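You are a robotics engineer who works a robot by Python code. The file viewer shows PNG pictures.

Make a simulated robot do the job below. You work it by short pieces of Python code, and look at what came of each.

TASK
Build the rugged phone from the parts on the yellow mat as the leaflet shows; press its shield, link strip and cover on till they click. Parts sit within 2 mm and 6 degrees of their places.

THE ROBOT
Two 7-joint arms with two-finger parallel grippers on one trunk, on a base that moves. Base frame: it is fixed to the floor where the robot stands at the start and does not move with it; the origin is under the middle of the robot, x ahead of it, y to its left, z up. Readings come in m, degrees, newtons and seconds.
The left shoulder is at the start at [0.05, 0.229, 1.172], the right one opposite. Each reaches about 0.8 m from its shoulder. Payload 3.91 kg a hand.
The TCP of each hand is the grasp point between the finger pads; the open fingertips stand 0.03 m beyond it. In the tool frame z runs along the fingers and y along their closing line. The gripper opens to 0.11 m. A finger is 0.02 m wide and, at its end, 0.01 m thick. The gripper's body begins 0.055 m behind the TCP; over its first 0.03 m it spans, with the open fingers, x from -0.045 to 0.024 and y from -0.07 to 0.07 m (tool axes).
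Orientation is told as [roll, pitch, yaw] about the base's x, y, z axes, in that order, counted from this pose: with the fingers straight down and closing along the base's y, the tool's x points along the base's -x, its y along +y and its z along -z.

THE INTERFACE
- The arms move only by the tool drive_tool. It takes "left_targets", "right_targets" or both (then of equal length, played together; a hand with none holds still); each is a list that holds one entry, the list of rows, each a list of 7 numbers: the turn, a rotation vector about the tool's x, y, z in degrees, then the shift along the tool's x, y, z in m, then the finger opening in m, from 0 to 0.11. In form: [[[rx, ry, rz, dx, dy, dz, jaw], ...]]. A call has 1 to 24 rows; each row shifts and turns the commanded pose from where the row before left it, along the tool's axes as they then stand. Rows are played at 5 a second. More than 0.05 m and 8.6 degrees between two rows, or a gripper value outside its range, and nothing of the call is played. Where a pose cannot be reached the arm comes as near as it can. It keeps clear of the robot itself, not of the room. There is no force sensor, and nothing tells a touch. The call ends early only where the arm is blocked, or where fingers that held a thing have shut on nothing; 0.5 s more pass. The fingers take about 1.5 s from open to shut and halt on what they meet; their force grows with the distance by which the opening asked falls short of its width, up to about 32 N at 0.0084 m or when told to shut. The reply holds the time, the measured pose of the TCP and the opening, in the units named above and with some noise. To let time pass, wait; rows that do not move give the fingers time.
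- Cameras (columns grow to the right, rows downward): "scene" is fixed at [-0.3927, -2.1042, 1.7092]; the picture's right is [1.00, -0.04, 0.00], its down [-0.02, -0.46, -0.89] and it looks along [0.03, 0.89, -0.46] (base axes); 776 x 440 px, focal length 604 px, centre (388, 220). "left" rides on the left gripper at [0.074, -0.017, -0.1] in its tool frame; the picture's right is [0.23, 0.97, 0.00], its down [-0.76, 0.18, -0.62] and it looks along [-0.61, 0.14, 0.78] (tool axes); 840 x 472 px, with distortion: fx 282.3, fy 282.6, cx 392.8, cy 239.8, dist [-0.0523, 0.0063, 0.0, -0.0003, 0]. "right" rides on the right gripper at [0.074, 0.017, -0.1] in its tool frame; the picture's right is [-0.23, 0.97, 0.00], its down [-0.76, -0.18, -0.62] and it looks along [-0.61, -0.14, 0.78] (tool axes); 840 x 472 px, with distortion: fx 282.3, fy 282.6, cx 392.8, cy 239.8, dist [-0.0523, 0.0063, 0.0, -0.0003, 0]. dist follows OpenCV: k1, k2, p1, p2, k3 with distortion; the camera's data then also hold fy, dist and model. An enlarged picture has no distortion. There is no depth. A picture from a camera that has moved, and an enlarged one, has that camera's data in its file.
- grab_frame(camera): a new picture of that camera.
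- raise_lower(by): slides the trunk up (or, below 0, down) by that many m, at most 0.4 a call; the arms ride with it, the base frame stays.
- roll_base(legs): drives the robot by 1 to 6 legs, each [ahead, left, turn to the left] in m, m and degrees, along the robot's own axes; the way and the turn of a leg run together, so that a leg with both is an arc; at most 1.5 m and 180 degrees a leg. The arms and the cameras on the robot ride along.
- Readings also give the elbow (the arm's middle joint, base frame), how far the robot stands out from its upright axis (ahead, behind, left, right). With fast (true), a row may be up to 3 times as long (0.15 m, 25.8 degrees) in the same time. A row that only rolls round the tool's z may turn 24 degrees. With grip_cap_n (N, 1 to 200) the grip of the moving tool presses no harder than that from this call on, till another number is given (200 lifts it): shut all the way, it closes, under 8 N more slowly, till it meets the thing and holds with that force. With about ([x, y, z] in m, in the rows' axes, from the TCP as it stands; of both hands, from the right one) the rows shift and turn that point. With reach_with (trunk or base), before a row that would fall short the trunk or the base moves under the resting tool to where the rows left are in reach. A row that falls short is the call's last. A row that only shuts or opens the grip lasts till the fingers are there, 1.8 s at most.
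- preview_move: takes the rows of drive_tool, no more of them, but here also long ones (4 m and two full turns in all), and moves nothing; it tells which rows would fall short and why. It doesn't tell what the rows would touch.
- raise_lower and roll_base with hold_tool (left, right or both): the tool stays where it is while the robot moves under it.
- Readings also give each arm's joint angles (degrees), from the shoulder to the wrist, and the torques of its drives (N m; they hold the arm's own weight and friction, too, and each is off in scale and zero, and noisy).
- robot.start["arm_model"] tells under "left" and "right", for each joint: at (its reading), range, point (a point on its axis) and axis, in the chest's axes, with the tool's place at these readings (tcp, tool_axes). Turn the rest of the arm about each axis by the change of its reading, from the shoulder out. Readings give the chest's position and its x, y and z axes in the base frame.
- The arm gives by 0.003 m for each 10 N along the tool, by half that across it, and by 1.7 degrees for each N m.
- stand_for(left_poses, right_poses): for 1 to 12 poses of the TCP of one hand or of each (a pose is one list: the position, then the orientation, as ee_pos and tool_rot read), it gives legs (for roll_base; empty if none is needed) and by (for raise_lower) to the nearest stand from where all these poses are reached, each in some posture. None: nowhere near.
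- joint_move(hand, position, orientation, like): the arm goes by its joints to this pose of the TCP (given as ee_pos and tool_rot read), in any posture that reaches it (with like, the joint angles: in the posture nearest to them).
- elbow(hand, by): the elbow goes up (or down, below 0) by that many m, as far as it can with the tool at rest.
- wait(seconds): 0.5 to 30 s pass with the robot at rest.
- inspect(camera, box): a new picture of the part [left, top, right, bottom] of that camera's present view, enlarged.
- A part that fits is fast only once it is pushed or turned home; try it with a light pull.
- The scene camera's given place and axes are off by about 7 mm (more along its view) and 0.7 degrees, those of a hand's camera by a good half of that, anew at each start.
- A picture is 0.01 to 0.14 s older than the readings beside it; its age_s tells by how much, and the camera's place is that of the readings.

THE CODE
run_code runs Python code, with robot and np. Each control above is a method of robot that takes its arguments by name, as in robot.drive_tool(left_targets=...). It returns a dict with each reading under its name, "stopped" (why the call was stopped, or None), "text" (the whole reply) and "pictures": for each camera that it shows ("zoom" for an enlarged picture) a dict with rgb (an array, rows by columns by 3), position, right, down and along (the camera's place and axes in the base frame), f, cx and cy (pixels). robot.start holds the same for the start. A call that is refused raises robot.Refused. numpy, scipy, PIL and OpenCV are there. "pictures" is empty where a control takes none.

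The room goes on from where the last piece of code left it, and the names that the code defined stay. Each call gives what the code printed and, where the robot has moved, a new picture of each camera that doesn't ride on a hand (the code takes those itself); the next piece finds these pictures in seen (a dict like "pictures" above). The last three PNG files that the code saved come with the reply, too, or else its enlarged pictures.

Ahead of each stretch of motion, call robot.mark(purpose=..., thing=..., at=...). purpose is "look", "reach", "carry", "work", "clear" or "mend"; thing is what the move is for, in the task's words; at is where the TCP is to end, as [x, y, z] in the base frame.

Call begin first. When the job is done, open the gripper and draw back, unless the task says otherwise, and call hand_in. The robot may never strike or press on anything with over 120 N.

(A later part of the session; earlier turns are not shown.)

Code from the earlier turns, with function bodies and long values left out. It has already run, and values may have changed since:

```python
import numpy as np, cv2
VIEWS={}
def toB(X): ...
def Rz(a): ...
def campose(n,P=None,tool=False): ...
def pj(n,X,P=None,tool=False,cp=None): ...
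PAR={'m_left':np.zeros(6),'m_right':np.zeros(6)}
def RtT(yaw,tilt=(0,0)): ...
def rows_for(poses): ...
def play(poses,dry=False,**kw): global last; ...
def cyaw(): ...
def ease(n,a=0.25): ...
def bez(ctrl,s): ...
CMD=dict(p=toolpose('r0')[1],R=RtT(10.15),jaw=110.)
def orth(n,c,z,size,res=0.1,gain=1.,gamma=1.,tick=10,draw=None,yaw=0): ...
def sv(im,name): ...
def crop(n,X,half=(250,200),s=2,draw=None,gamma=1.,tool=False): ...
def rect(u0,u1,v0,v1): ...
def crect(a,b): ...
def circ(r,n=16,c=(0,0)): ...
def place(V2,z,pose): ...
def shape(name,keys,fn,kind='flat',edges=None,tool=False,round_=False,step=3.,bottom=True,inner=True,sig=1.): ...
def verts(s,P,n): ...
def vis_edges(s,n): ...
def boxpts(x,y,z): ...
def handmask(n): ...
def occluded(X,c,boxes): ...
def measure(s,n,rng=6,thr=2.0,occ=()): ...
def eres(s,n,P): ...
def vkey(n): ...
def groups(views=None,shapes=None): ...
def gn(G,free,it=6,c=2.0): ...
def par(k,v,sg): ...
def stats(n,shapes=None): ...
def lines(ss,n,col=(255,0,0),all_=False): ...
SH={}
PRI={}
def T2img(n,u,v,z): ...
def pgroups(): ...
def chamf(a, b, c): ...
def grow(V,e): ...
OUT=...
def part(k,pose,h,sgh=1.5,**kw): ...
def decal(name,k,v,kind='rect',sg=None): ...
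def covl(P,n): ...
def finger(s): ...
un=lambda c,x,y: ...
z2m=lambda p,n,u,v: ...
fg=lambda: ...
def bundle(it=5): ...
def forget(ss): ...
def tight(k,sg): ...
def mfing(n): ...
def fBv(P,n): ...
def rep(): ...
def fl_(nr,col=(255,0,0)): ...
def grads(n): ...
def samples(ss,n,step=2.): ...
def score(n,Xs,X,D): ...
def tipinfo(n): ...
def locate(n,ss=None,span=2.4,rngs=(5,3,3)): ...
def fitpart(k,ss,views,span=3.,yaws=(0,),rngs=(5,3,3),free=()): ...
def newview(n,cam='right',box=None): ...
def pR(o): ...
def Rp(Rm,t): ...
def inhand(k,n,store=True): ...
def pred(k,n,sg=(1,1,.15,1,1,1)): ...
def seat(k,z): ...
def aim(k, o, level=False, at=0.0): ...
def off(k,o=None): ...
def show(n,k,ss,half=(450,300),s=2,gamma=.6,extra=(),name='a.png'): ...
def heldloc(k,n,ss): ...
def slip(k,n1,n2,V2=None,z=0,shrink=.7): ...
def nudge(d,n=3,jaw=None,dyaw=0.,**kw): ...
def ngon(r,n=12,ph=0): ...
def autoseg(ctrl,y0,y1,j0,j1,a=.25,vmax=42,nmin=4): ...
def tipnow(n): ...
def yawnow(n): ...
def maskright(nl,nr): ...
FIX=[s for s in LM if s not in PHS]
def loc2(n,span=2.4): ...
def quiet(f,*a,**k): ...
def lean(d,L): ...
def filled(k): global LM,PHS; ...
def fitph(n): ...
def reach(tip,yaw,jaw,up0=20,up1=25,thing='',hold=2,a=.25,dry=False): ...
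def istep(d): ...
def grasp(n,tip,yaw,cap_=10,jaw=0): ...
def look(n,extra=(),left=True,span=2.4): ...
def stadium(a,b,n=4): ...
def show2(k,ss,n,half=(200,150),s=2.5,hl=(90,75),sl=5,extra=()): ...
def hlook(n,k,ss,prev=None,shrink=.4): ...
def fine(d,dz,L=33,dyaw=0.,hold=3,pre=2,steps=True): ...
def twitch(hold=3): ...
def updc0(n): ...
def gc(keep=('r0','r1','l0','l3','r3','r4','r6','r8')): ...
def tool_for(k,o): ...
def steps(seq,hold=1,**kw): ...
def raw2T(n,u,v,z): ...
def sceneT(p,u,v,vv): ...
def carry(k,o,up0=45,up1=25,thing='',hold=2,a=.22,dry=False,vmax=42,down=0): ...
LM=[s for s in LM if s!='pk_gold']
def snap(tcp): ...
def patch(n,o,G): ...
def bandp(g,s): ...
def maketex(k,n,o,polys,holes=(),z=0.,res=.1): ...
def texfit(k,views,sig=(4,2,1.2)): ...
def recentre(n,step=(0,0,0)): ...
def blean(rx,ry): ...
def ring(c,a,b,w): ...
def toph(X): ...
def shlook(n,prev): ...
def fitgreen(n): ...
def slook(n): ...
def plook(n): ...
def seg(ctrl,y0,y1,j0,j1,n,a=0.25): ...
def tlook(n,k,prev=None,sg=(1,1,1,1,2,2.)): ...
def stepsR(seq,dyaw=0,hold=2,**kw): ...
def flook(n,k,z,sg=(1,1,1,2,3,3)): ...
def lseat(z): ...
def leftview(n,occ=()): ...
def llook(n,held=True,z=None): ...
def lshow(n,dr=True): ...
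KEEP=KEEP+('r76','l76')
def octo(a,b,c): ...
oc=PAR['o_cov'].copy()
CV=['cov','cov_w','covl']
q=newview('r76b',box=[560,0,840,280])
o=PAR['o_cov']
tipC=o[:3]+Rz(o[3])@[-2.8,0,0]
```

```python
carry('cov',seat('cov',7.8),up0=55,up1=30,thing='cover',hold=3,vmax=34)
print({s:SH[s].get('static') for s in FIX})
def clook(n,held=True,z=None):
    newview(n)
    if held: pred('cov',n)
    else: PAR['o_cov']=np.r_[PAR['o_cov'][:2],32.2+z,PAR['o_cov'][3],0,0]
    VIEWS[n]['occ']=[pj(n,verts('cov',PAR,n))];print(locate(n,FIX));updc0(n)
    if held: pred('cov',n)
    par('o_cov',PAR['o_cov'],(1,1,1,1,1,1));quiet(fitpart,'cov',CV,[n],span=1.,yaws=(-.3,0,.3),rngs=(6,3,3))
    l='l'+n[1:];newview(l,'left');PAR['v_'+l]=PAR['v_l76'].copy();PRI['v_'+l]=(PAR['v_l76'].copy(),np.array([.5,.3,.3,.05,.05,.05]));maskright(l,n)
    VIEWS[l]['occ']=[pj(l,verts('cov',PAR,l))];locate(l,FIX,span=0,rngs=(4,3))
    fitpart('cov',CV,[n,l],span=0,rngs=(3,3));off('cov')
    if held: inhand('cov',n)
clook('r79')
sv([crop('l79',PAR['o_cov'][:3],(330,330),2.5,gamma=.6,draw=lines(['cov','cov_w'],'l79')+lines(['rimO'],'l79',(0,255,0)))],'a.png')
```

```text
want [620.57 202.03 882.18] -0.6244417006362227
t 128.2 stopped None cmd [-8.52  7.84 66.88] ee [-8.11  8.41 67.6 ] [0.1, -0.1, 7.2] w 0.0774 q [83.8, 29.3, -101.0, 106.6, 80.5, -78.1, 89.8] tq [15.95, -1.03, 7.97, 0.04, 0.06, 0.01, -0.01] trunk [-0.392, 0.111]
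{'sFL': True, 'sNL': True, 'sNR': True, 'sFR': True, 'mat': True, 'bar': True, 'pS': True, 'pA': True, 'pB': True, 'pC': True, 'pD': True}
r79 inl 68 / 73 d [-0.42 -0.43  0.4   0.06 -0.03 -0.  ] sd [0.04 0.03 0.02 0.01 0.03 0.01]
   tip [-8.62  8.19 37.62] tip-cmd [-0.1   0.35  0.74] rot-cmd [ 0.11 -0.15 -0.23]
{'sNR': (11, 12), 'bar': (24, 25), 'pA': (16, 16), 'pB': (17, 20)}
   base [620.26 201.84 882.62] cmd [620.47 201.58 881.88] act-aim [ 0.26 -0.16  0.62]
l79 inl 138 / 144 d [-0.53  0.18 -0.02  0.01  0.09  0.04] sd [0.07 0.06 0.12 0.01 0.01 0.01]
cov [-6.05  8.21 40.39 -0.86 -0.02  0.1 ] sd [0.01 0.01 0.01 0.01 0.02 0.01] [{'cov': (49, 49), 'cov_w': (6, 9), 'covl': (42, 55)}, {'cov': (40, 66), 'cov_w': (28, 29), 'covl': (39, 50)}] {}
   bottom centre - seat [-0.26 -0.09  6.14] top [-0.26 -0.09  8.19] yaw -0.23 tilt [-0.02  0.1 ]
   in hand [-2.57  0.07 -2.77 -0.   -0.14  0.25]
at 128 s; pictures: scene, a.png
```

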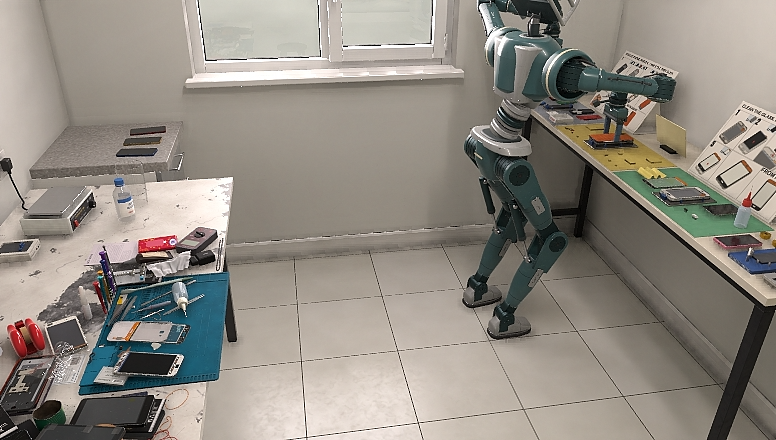

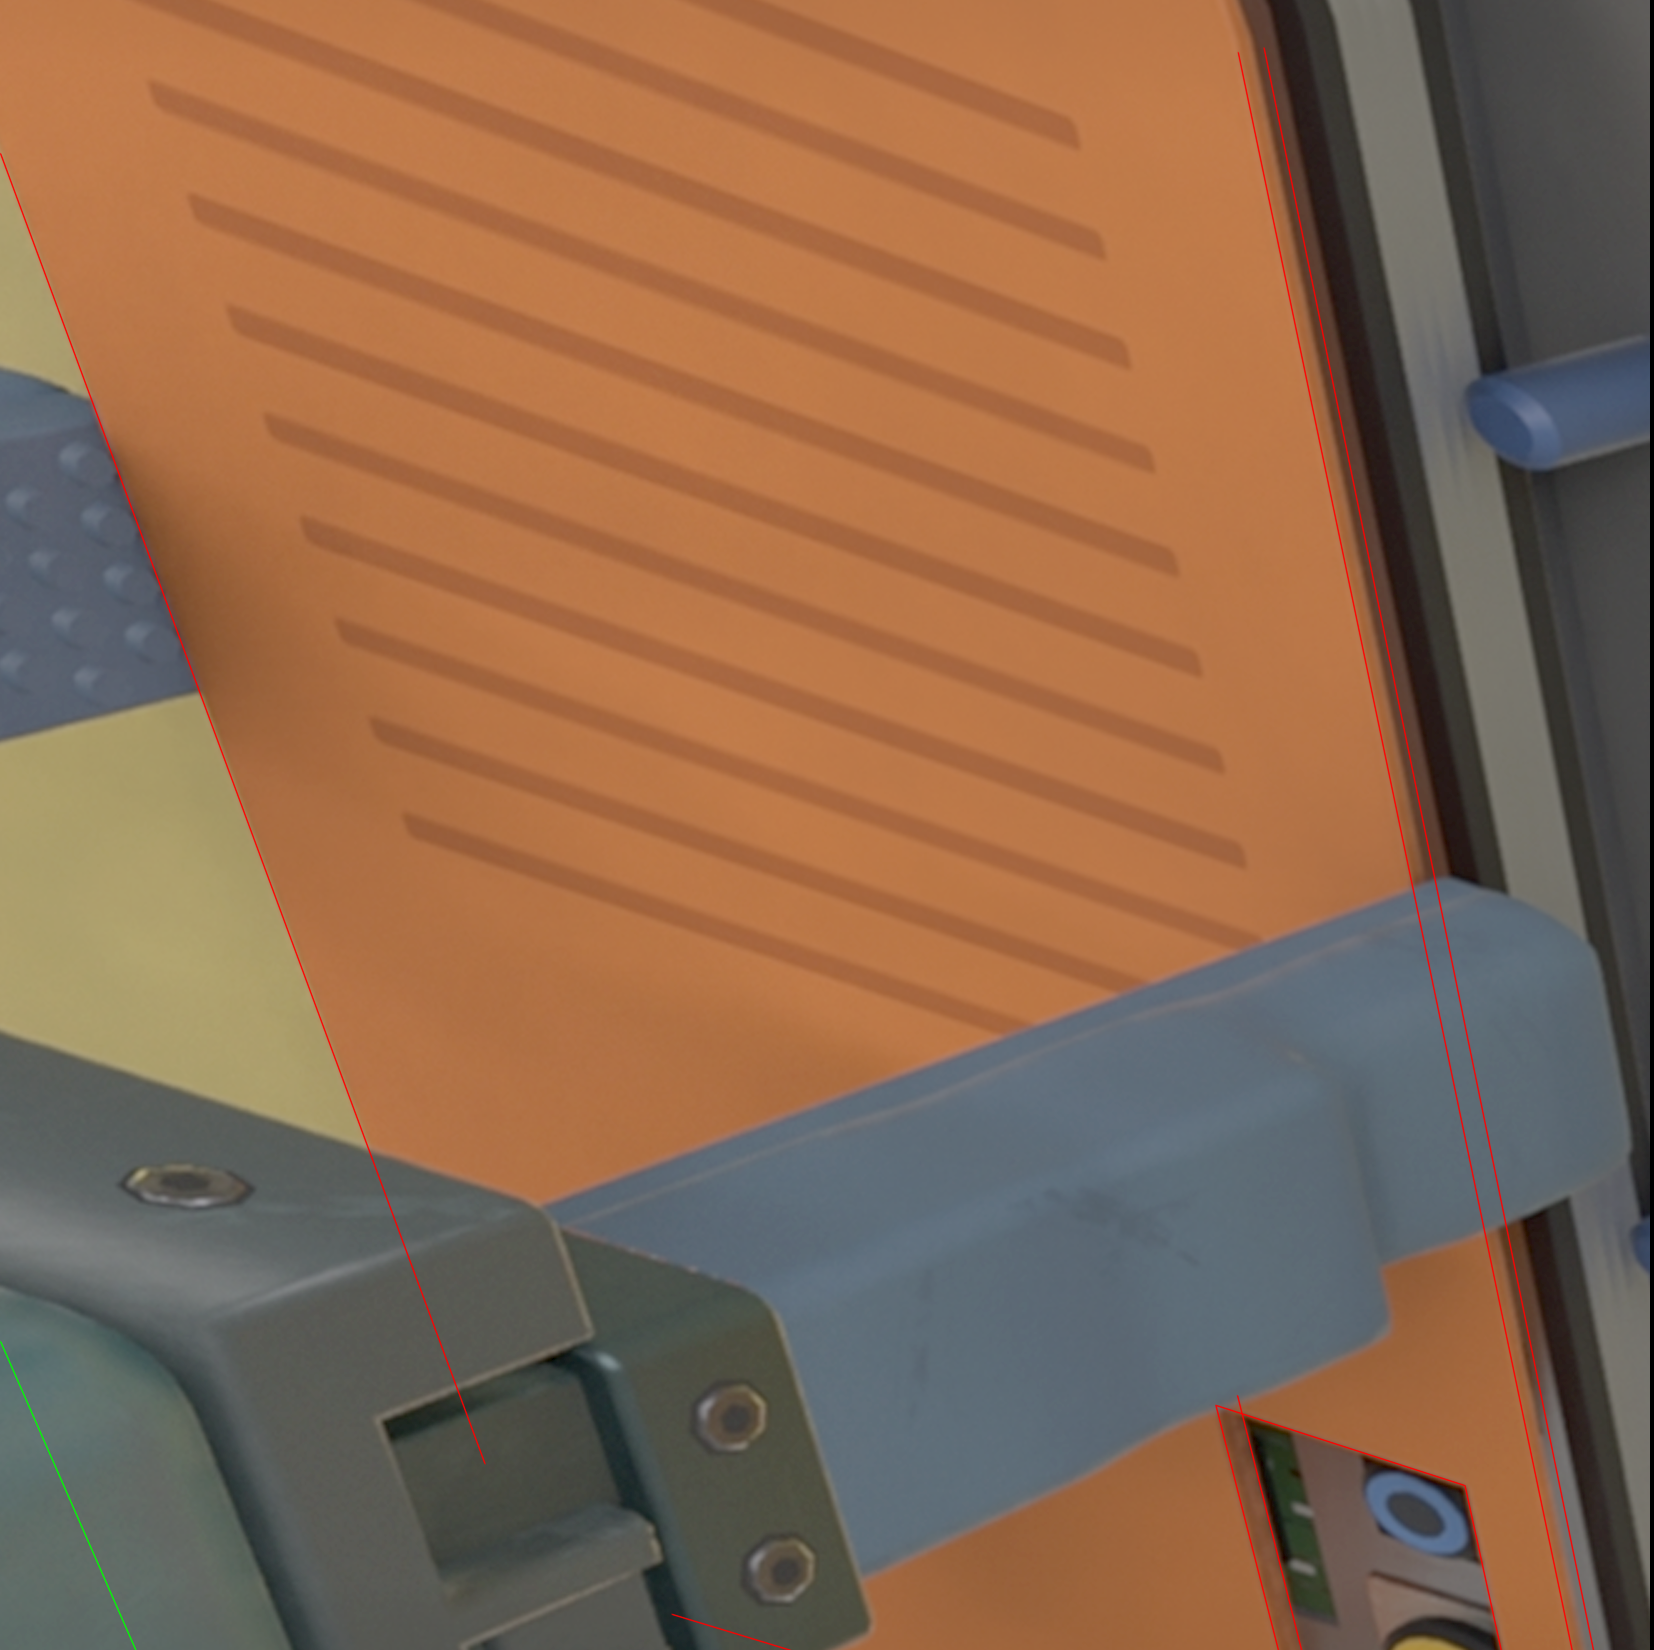

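```python
stepsR([(.1,0,-2.2)],dyaw=.25)
clook('r80')
sv([crop('l80',PAR['o_cov'][:3]+[0,0,0],(400,440),1.6,gamma=.6)],'a.png')
```

```text
t 128.9 stopped None cmd [-8.42  7.82 64.68] ee [-9.47  8.8  65.7 ] [0.1, 0.0, 7.8] w 0.0774 q [83.6, 29.2, -101.1, 106.5, 80.3, -77.9, 89.3] tq [15.38, -0.97, 8.0, 0.06, 0.05, 0.01, 0.02] trunk [-0.392, 0.111]
r80 inl 67 / 72 d [ 0.12 -0.54 -0.19 -0.07  0.04  0.05] sd [0.04 0.03 0.02 0.01 0.03 0.01]
   tip [-8.57  8.19 35.57] tip-cmd [-0.15  0.36  0.88] rot-cmd [ 0.11 -0.16  0.04]
{'sNR': (11, 12), 'bar': (24, 25), 'pA': (16, 16), 'pB': (16, 19)}
   base [620.3  201.84 880.57] cmd [620.57 201.58 879.68] act-aim [-0.7  -0.16  0.57]
l80 inl 137 / 144 d [-0.55  0.17 -0.03  0.01  0.09  0.04] sd [0.07 0.06 0.12 0.01 0.01 0.01]
cov [-6.    8.24 38.33 -0.33 -0.02  0.08] sd [0.01 0.01 0.01 0.01 0.02 0.01] [{'cov': (49, 49), 'cov_w': (6, 9), 'covl': (42, 55)}, {'cov': (36, 65), 'cov_w': (29, 29), 'covl': (39, 50)}] {}
   bottom centre - seat [-0.21 -0.06  4.08] top [-0.21 -0.06  6.13] yaw 0.29 tilt [-0.02  0.08]
   in hand [-2.58  0.08 -2.76 -0.   -0.14  0.24]
at 129 s; pictures: scene, a.png
```

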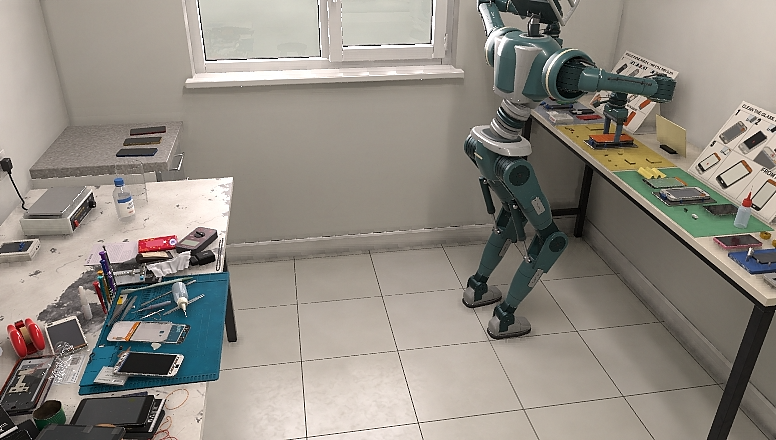

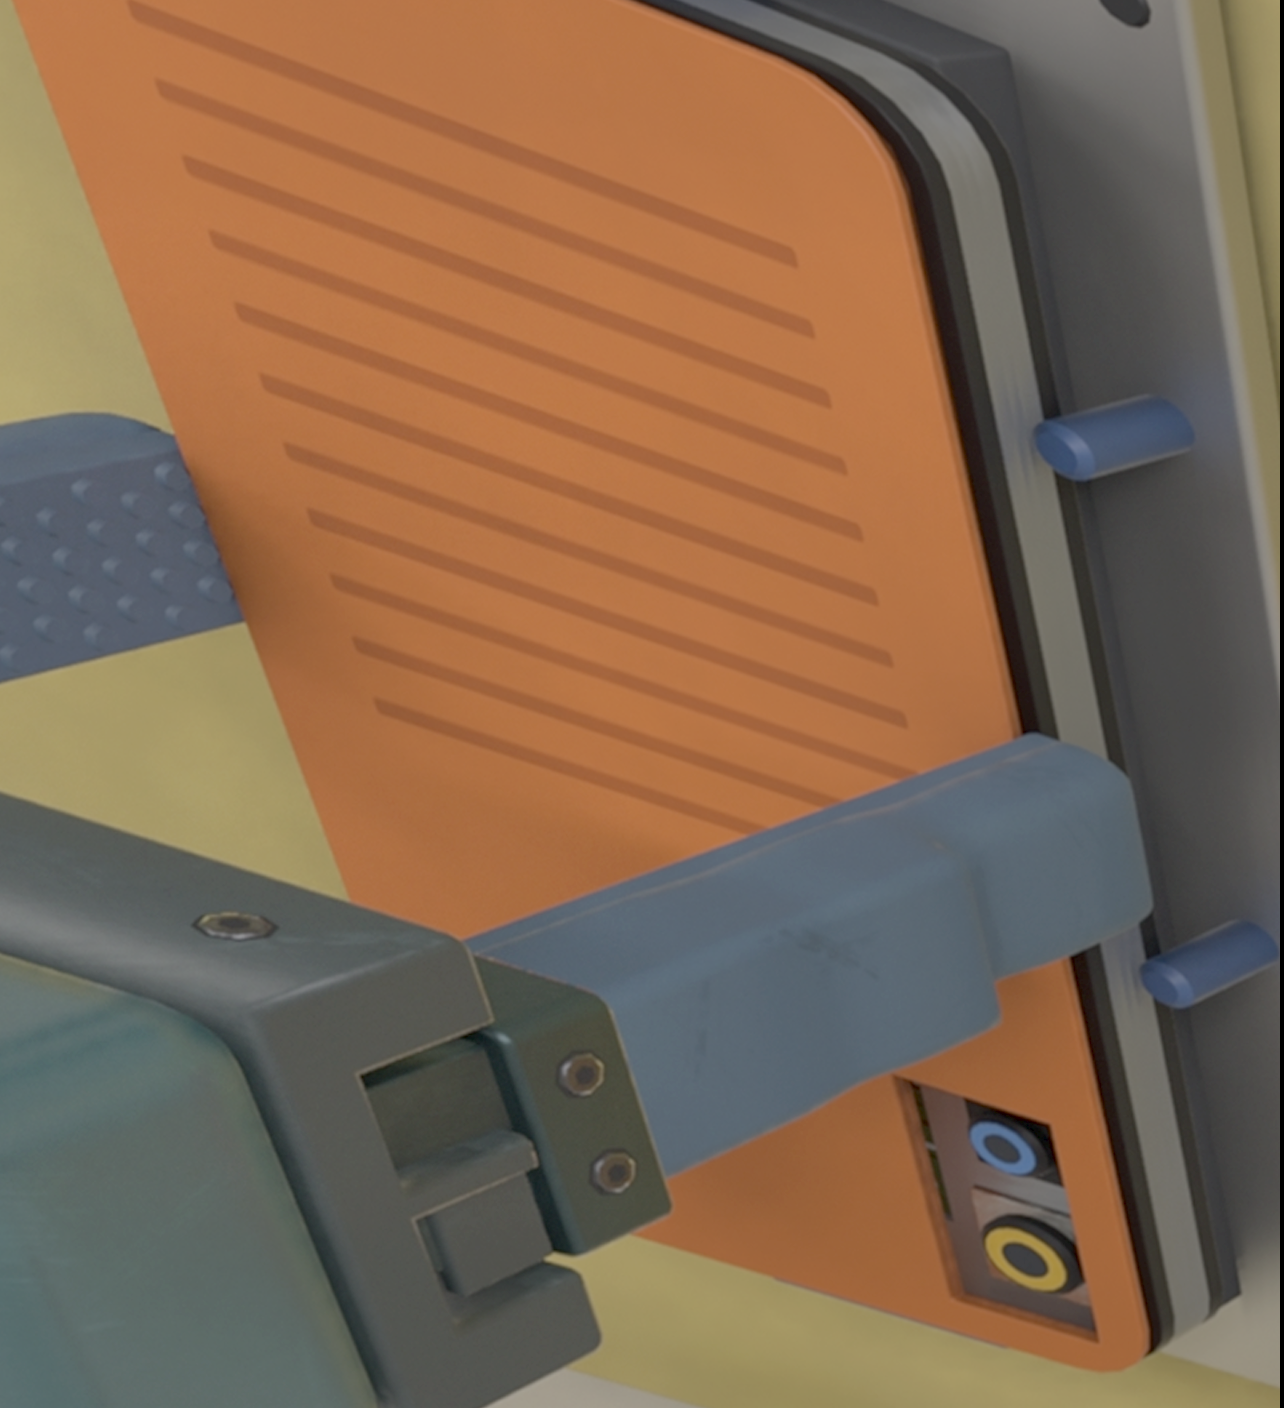

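```python
p=CMD['p'].copy();Rm=CMD['R'];robot.mark(purpose='work',thing='cover',at=list(toB(p+[2,0,6])))
play([(p,Rm,84),(p+[0,0,3.5],Rm,84),(p+[2,0,6],Rm,84)])
clook('r81',held=False,z=5.5)
sv([crop('l81',PAR['o_cov'][:3]+[0,0,0],(400,440),1.2,gamma=.6)],'a.png')
```

```text
t 130.3 stopped None cmd [-6.42  7.82 70.68] ee [-6.54  8.09 71.5 ] [0.1, -0.1, 7.8] w 0.0841 q [84.1, 29.4, -100.6, 106.5, 80.9, -78.5, 89.0] tq [15.49, -0.73, 7.92, 0.17, 0.03, -0.02, 0.03] trunk [-0.392, 0.111]
r81 inl 65 / 70 d [-0.44  0.11 -0.08 -0.03  0.05 -0.02] sd [0.04 0.02 0.02 0.01 0.03 0.01]
   tip [-6.59  8.03 41.44] tip-cmd [-0.17  0.2   0.76] rot-cmd [ 0.11 -0.17  0.03]
{'sFL': (4, 4), 'sNR': (11, 12), 'bar': (17, 18), 'pA': (16, 16), 'pB': (17, 20)}
   base [622.27 201.96 886.44] cmd [622.55 201.85 885.68] act-aim [-0.73 -0.04  0.44]
l81 inl 138 / 144 d [-0.56  0.16 -0.04 -0.    0.08  0.04] sd [0.07 0.06 0.12 0.01 0.01 0.01]
cov [-6.07  8.28 37.11 -0.33  0.05  0.05] sd [0.01 0.   0.01 0.01 0.02 0.01] [{'cov': (62, 62), 'cov_w': (11, 12), 'covl': (43, 55)}, {'cov': (49, 71), 'cov_w': (21, 23), 'covl': (41, 52)}] {}
   bottom centre - seat [-0.28 -0.02  2.86] top [-0.28 -0.02  4.91] yaw 0.3 tilt [0.05 0.05]
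at 130 s; pictures: scene, a.png
```

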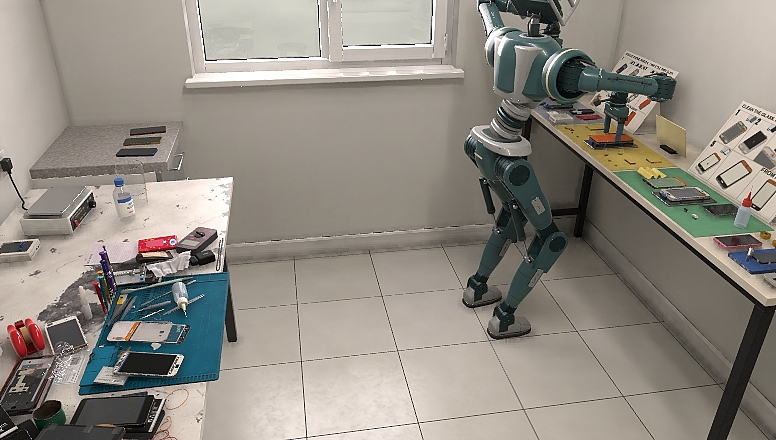

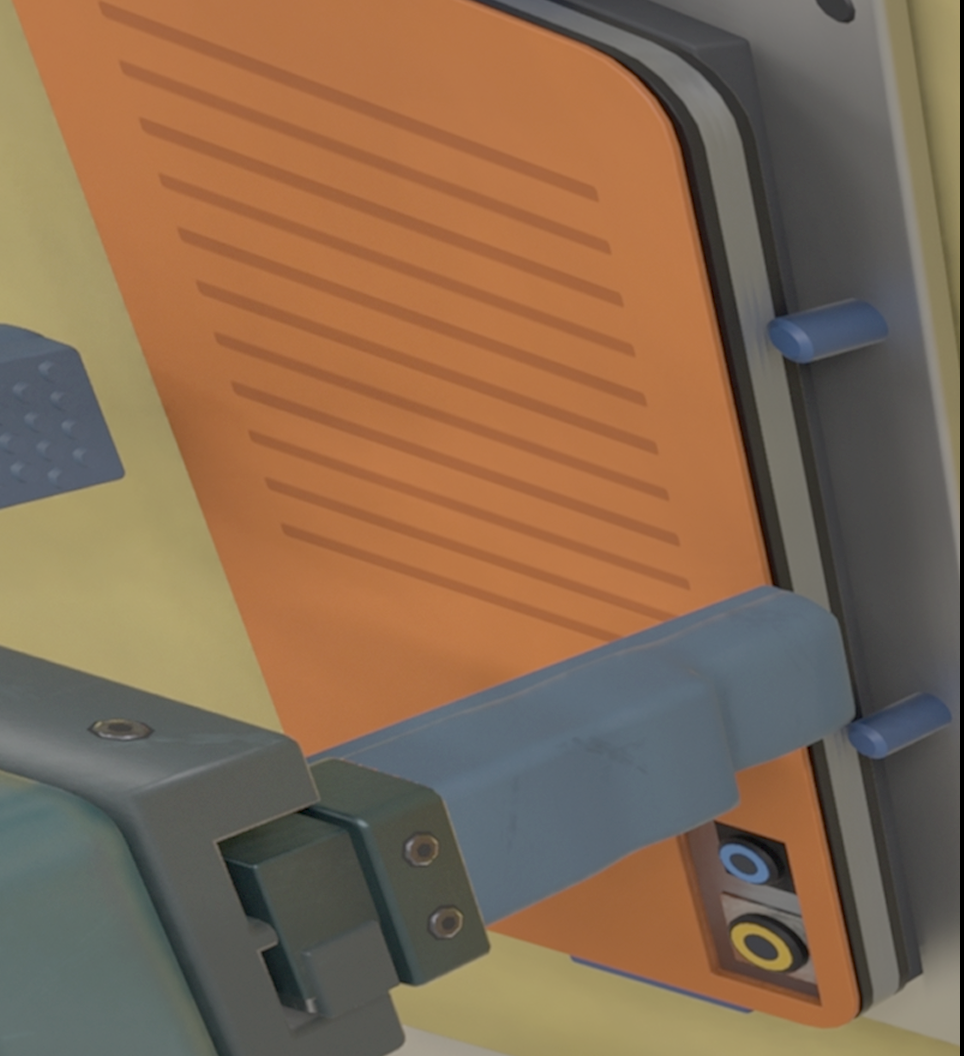

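```python
p=CMD['p'].copy();Rm=CMD['R'];robot.mark(purpose='work',thing='cover',at=list(toB(p-[0,0,13])))
play([(p,Rm,44)]+[(p-[0,0,d],Rm,44) for d in(2.2,4.4,6.6,8.6,10.4,12,13,13)])
clook('r82',held=False,z=3.9)
sv([crop('l82',PAR['o_cov'][:3]+[0,0,0],(400,440),1.2,gamma=.6)],'a.png')
```

```text
t 134.0 stopped None cmd [-6.42  7.82 57.68] ee [-6.83  8.13 65.1 ] [0.0, -0.3, 7.7] w 0.0439 q [83.4, 29.2, -100.8, 105.9, 80.2, -78.1, 88.8] tq [10.07, -1.58, 2.93, -0.7, -0.15, 0.75, -0.01] trunk [-0.392, 0.111]
r82 inl 77 / 82 d [-0.23 -0.05  0.61  0.01 -0.05 -0.04] sd [0.04 0.03 0.02 0.01 0.03 0.01]
   tip [-6.49  8.1  36.11] tip-cmd [-0.07  0.28  8.43] rot-cmd [ 0.06 -0.3   0.03]
{'sNR': (11, 12), 'bar': (33, 34), 'pA': (16, 16), 'pB': (17, 20)}
   base [622.29 202.06 881.11] cmd [622.55 201.85 872.68] act-aim [-0.71  0.06  8.11]
l82 inl 140 / 146 d [-1.45 -0.02  0.01  0.01  0.03  0.03] sd [0.07 0.06 0.12 0.01 0.01 0.01]
cov [-5.82  8.39 35.91 -0.35  0.1   0.  ] sd [0.01 0.01 0.01 0.01 0.02 0.01] [{'cov': (36, 37), 'cov_w': (8, 8), 'covl': (38, 47)}, {'cov': (24, 80), 'cov_w': (30, 34), 'covl': (34, 41)}] {}
   bottom centre - seat [-0.02  0.09  1.66] top [-0.02  0.09  3.71] yaw 0.28 tilt [0.1 0. ]
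at 134 s; pictures: scene, a.png
```

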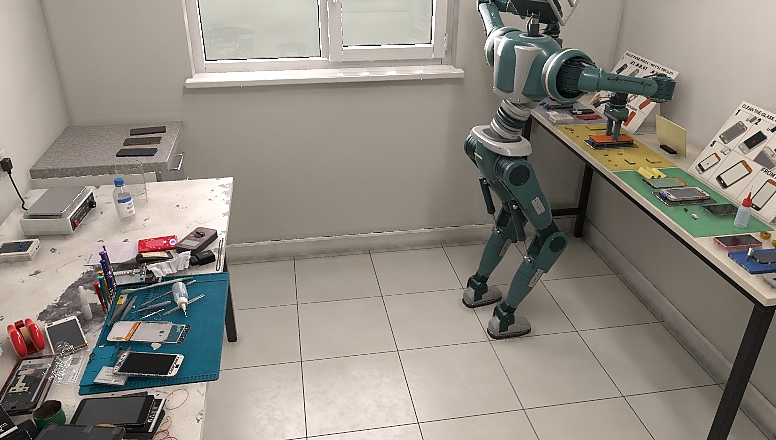

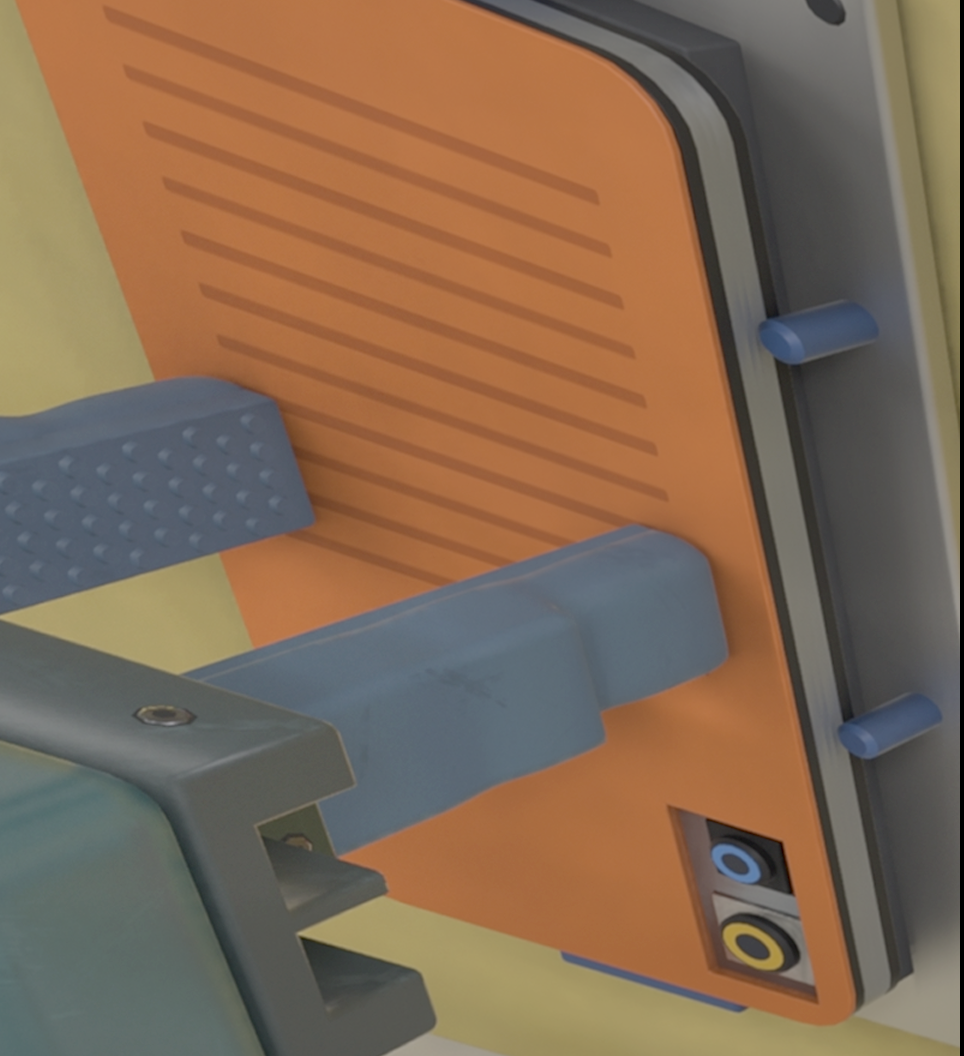

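```python
p=CMD['p'].copy();Rm=CMD['R'];robot.mark(purpose='clear',thing='cover',at=list(toB(p+[-3,6,26])))
play([(p+d,Rz(a)@Rm,44) for d,a in(([0,0,4],0),([0,0,11],0),([-.5,1,18],1),([-2,4,24],3),([-3,6,26],4))])
clook('r83',held=False,z=3.8)
sv([crop('l83',PAR['o_cov'][:3]+[0,0,0],(400,440),1.2,gamma=.6)],'a.png')
sv([orth(n,(-86,205),9,(44,44),res=.09,gamma=.6) for n in ['r0','r1','l83','r76b']],'b.png')
```

```text
t 135.3 stopped None cmd [-9.42 13.82 83.68] ee [-10.24  14.77  84.9 ] [0.0, -0.1, 11.5] w 0.0439 q [85.2, 28.7, -99.3, 106.9, 82.3, -80.1, 85.8] tq [16.01, -1.18, 7.98, -0.05, 0.07, -0.06, -0.01] trunk [-0.392, 0.111]
r83 inl 86 / 92 d [ 0.56  0.04  0.29 -0.01  0.03 -0.05] sd [0.04 0.03 0.02 0.01 0.03 0.01]
   tip [-9.11 13.91 55.43] tip-cmd [0.31 0.09 1.75] rot-cmd [ 0.04 -0.12 -0.02]
{'sNR': (12, 12), 'mat': (4, 4), 'bar': (37, 40), 'pA': (16, 16), 'pB': (17, 20)}
   base [618.98 207.48 900.43] cmd [618.75 207.38 898.68] act-aim [-0.02 -0.52  1.43]
l83 inl 139 / 141 d [-0.52  0.2   0.1   0.01  0.08  0.04] sd [0.07 0.06 0.12 0.01 0.01 0.01]
cov [-5.77  8.45 35.93 -0.36 -0.02 -0.01] sd [0.   0.01 0.01 0.01 0.02 0.01] [{'cov': (41, 41), 'cov_w': (20, 25), 'covl': (43, 52)}, {'cov': (53, 83), 'cov_w': (34, 34), 'covl': (35, 50)}] {}
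   bottom centre - seat [0.03 0.15 1.68] top [0.03 0.15 3.73] yaw 0.27 tilt [-0.02 -0.01]
at 135 s; pictures: scene, a.png, b.png
```

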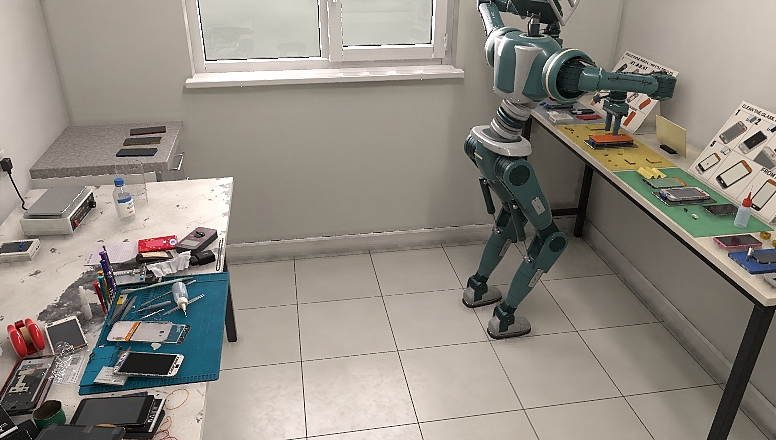

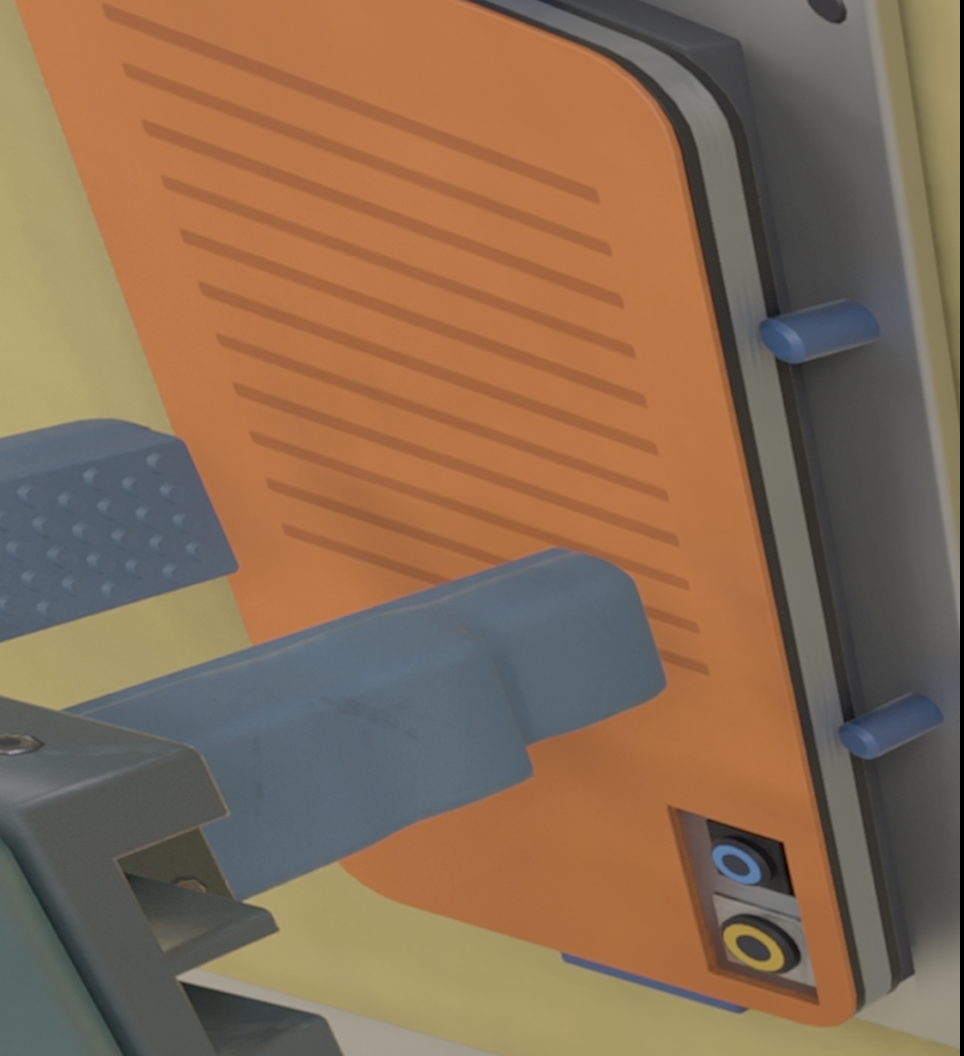

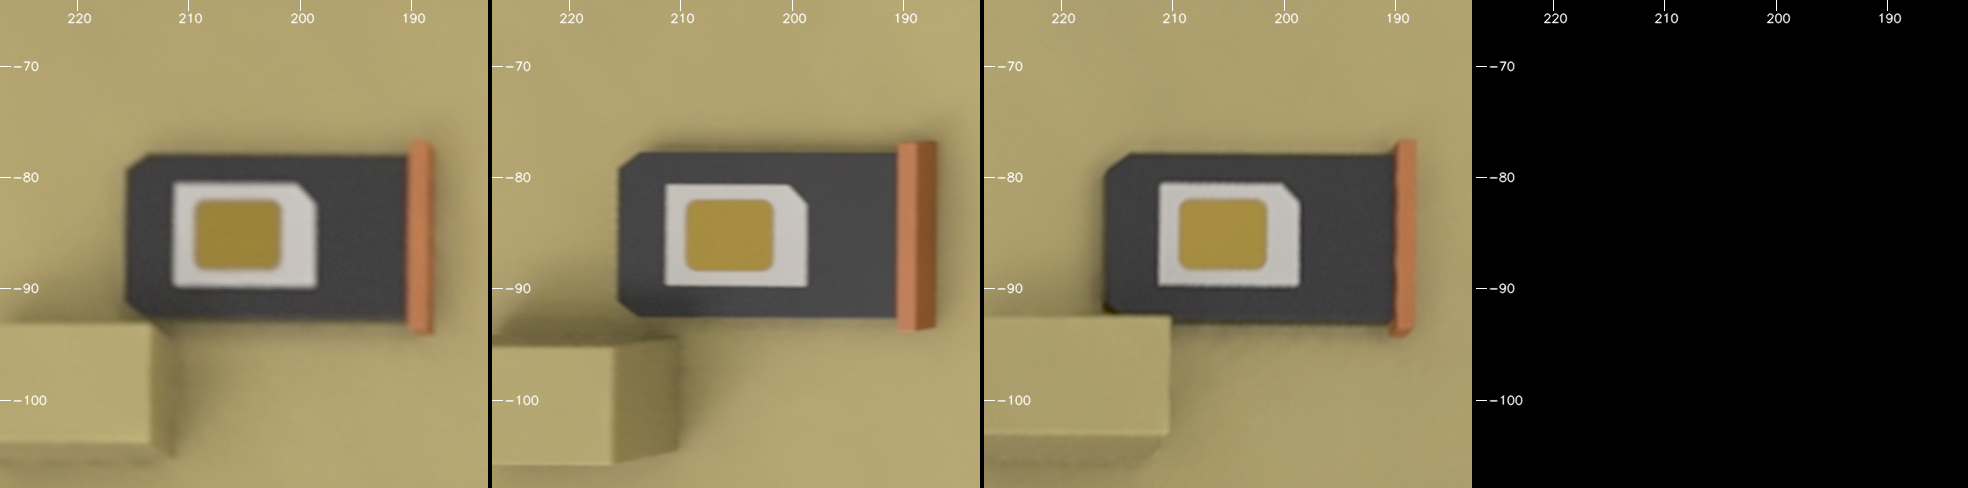

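```python
PH={'r56':[-6.19,8.6,32.2,-.44],'r64':[-6.07,8.33,32.2,-.57],'r51':[-6.18,8.59,32.2,-.45],'r52':[-6.18,8.59,32.2,-.45],'r69':[-5.67,8.24,32.2,-.64],'r0':[-5.9,8.5,32.2,-.45],'rs':[-5.9,8.5,32.2,-.45]}
def orthv(n,ph,v=-39,u=(20,80),z=(-14,6),res=.035,gamma=.6):
    uu,zz=np.meshgrid(np.arange(u[0],u[1],res),np.arange(z[1],z[0],-res));X=np.stack([uu,uu*0+v,zz],-1)@Rz(ph[3]).T+ph[:3]
    uv=pj(n,X).astype(np.float32);im=cv2.remap(VIEWS[n]['rgb'],uv[...,0],uv[...,1],cv2.INTER_CUBIC);im=np.clip(255*(im/255.)**gamma,0,255).astype(np.uint8)
    for a in np.arange(u[0],u[1],2): j=int((a-u[0])/res);cv2.line(im,(j,0),(j,10),(255,255,255),1);cv2.putText(im,'%g'%a,(j-8,24),0,.45,(255,255,255),1,cv2.LINE_AA)
    for a in np.arange(z[0],z[1],1): i=int((z[1]-a)/res);cv2.line(im,(0,i),(12,i),(255,255,255),1);cv2.putText(im,'%g'%a,(14,i+4),0,.45,(255,255,255),1,cv2.LINE_AA)
    return im
print([n for n in VIEWS if 'rgb' in VIEWS[n]]);print({n:campose(n)[1].round() for n in PH if 'rgb' in VIEWS[n]})
sv(np.vstack([orthv(n,np.array(PH[n])) for n in PH if 'rgb' in VIEWS[n] and n in('r56','r51','r0')]),'a.png')
sv(np.vstack([orthv(n,np.array(PH[n])) for n in PH if 'rgb' in VIEWS[n] and n in('rs','r52')]),'b.png')
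```

```text
['r0', 'l0', 'rs', 'r1', 'r3', 'l3', 'r4', 'r6', 'r8', 'r51', 'r52', 'r56', 'l72', 'r73', 'l73', 'r74', 'l74', 'r75', 'l75', 'r76', 'l76', 'r76b', 'r77', 'r78', 'r79', 'l79', 'r80', 'l80', 'r81', 'l81', 'r82', 'l82', 'r83', 'l83']
{'r56': array([ 26., -74., 163.]), 'r51': array([-84., -56., 165.]), 'r52': array([ -48., -261.,  144.]), 'r0': array([-211.,   57.,  445.]), 'rs': array([-438., -133.,  445.])}
at 135 s; pictures: a.png, b.png
```

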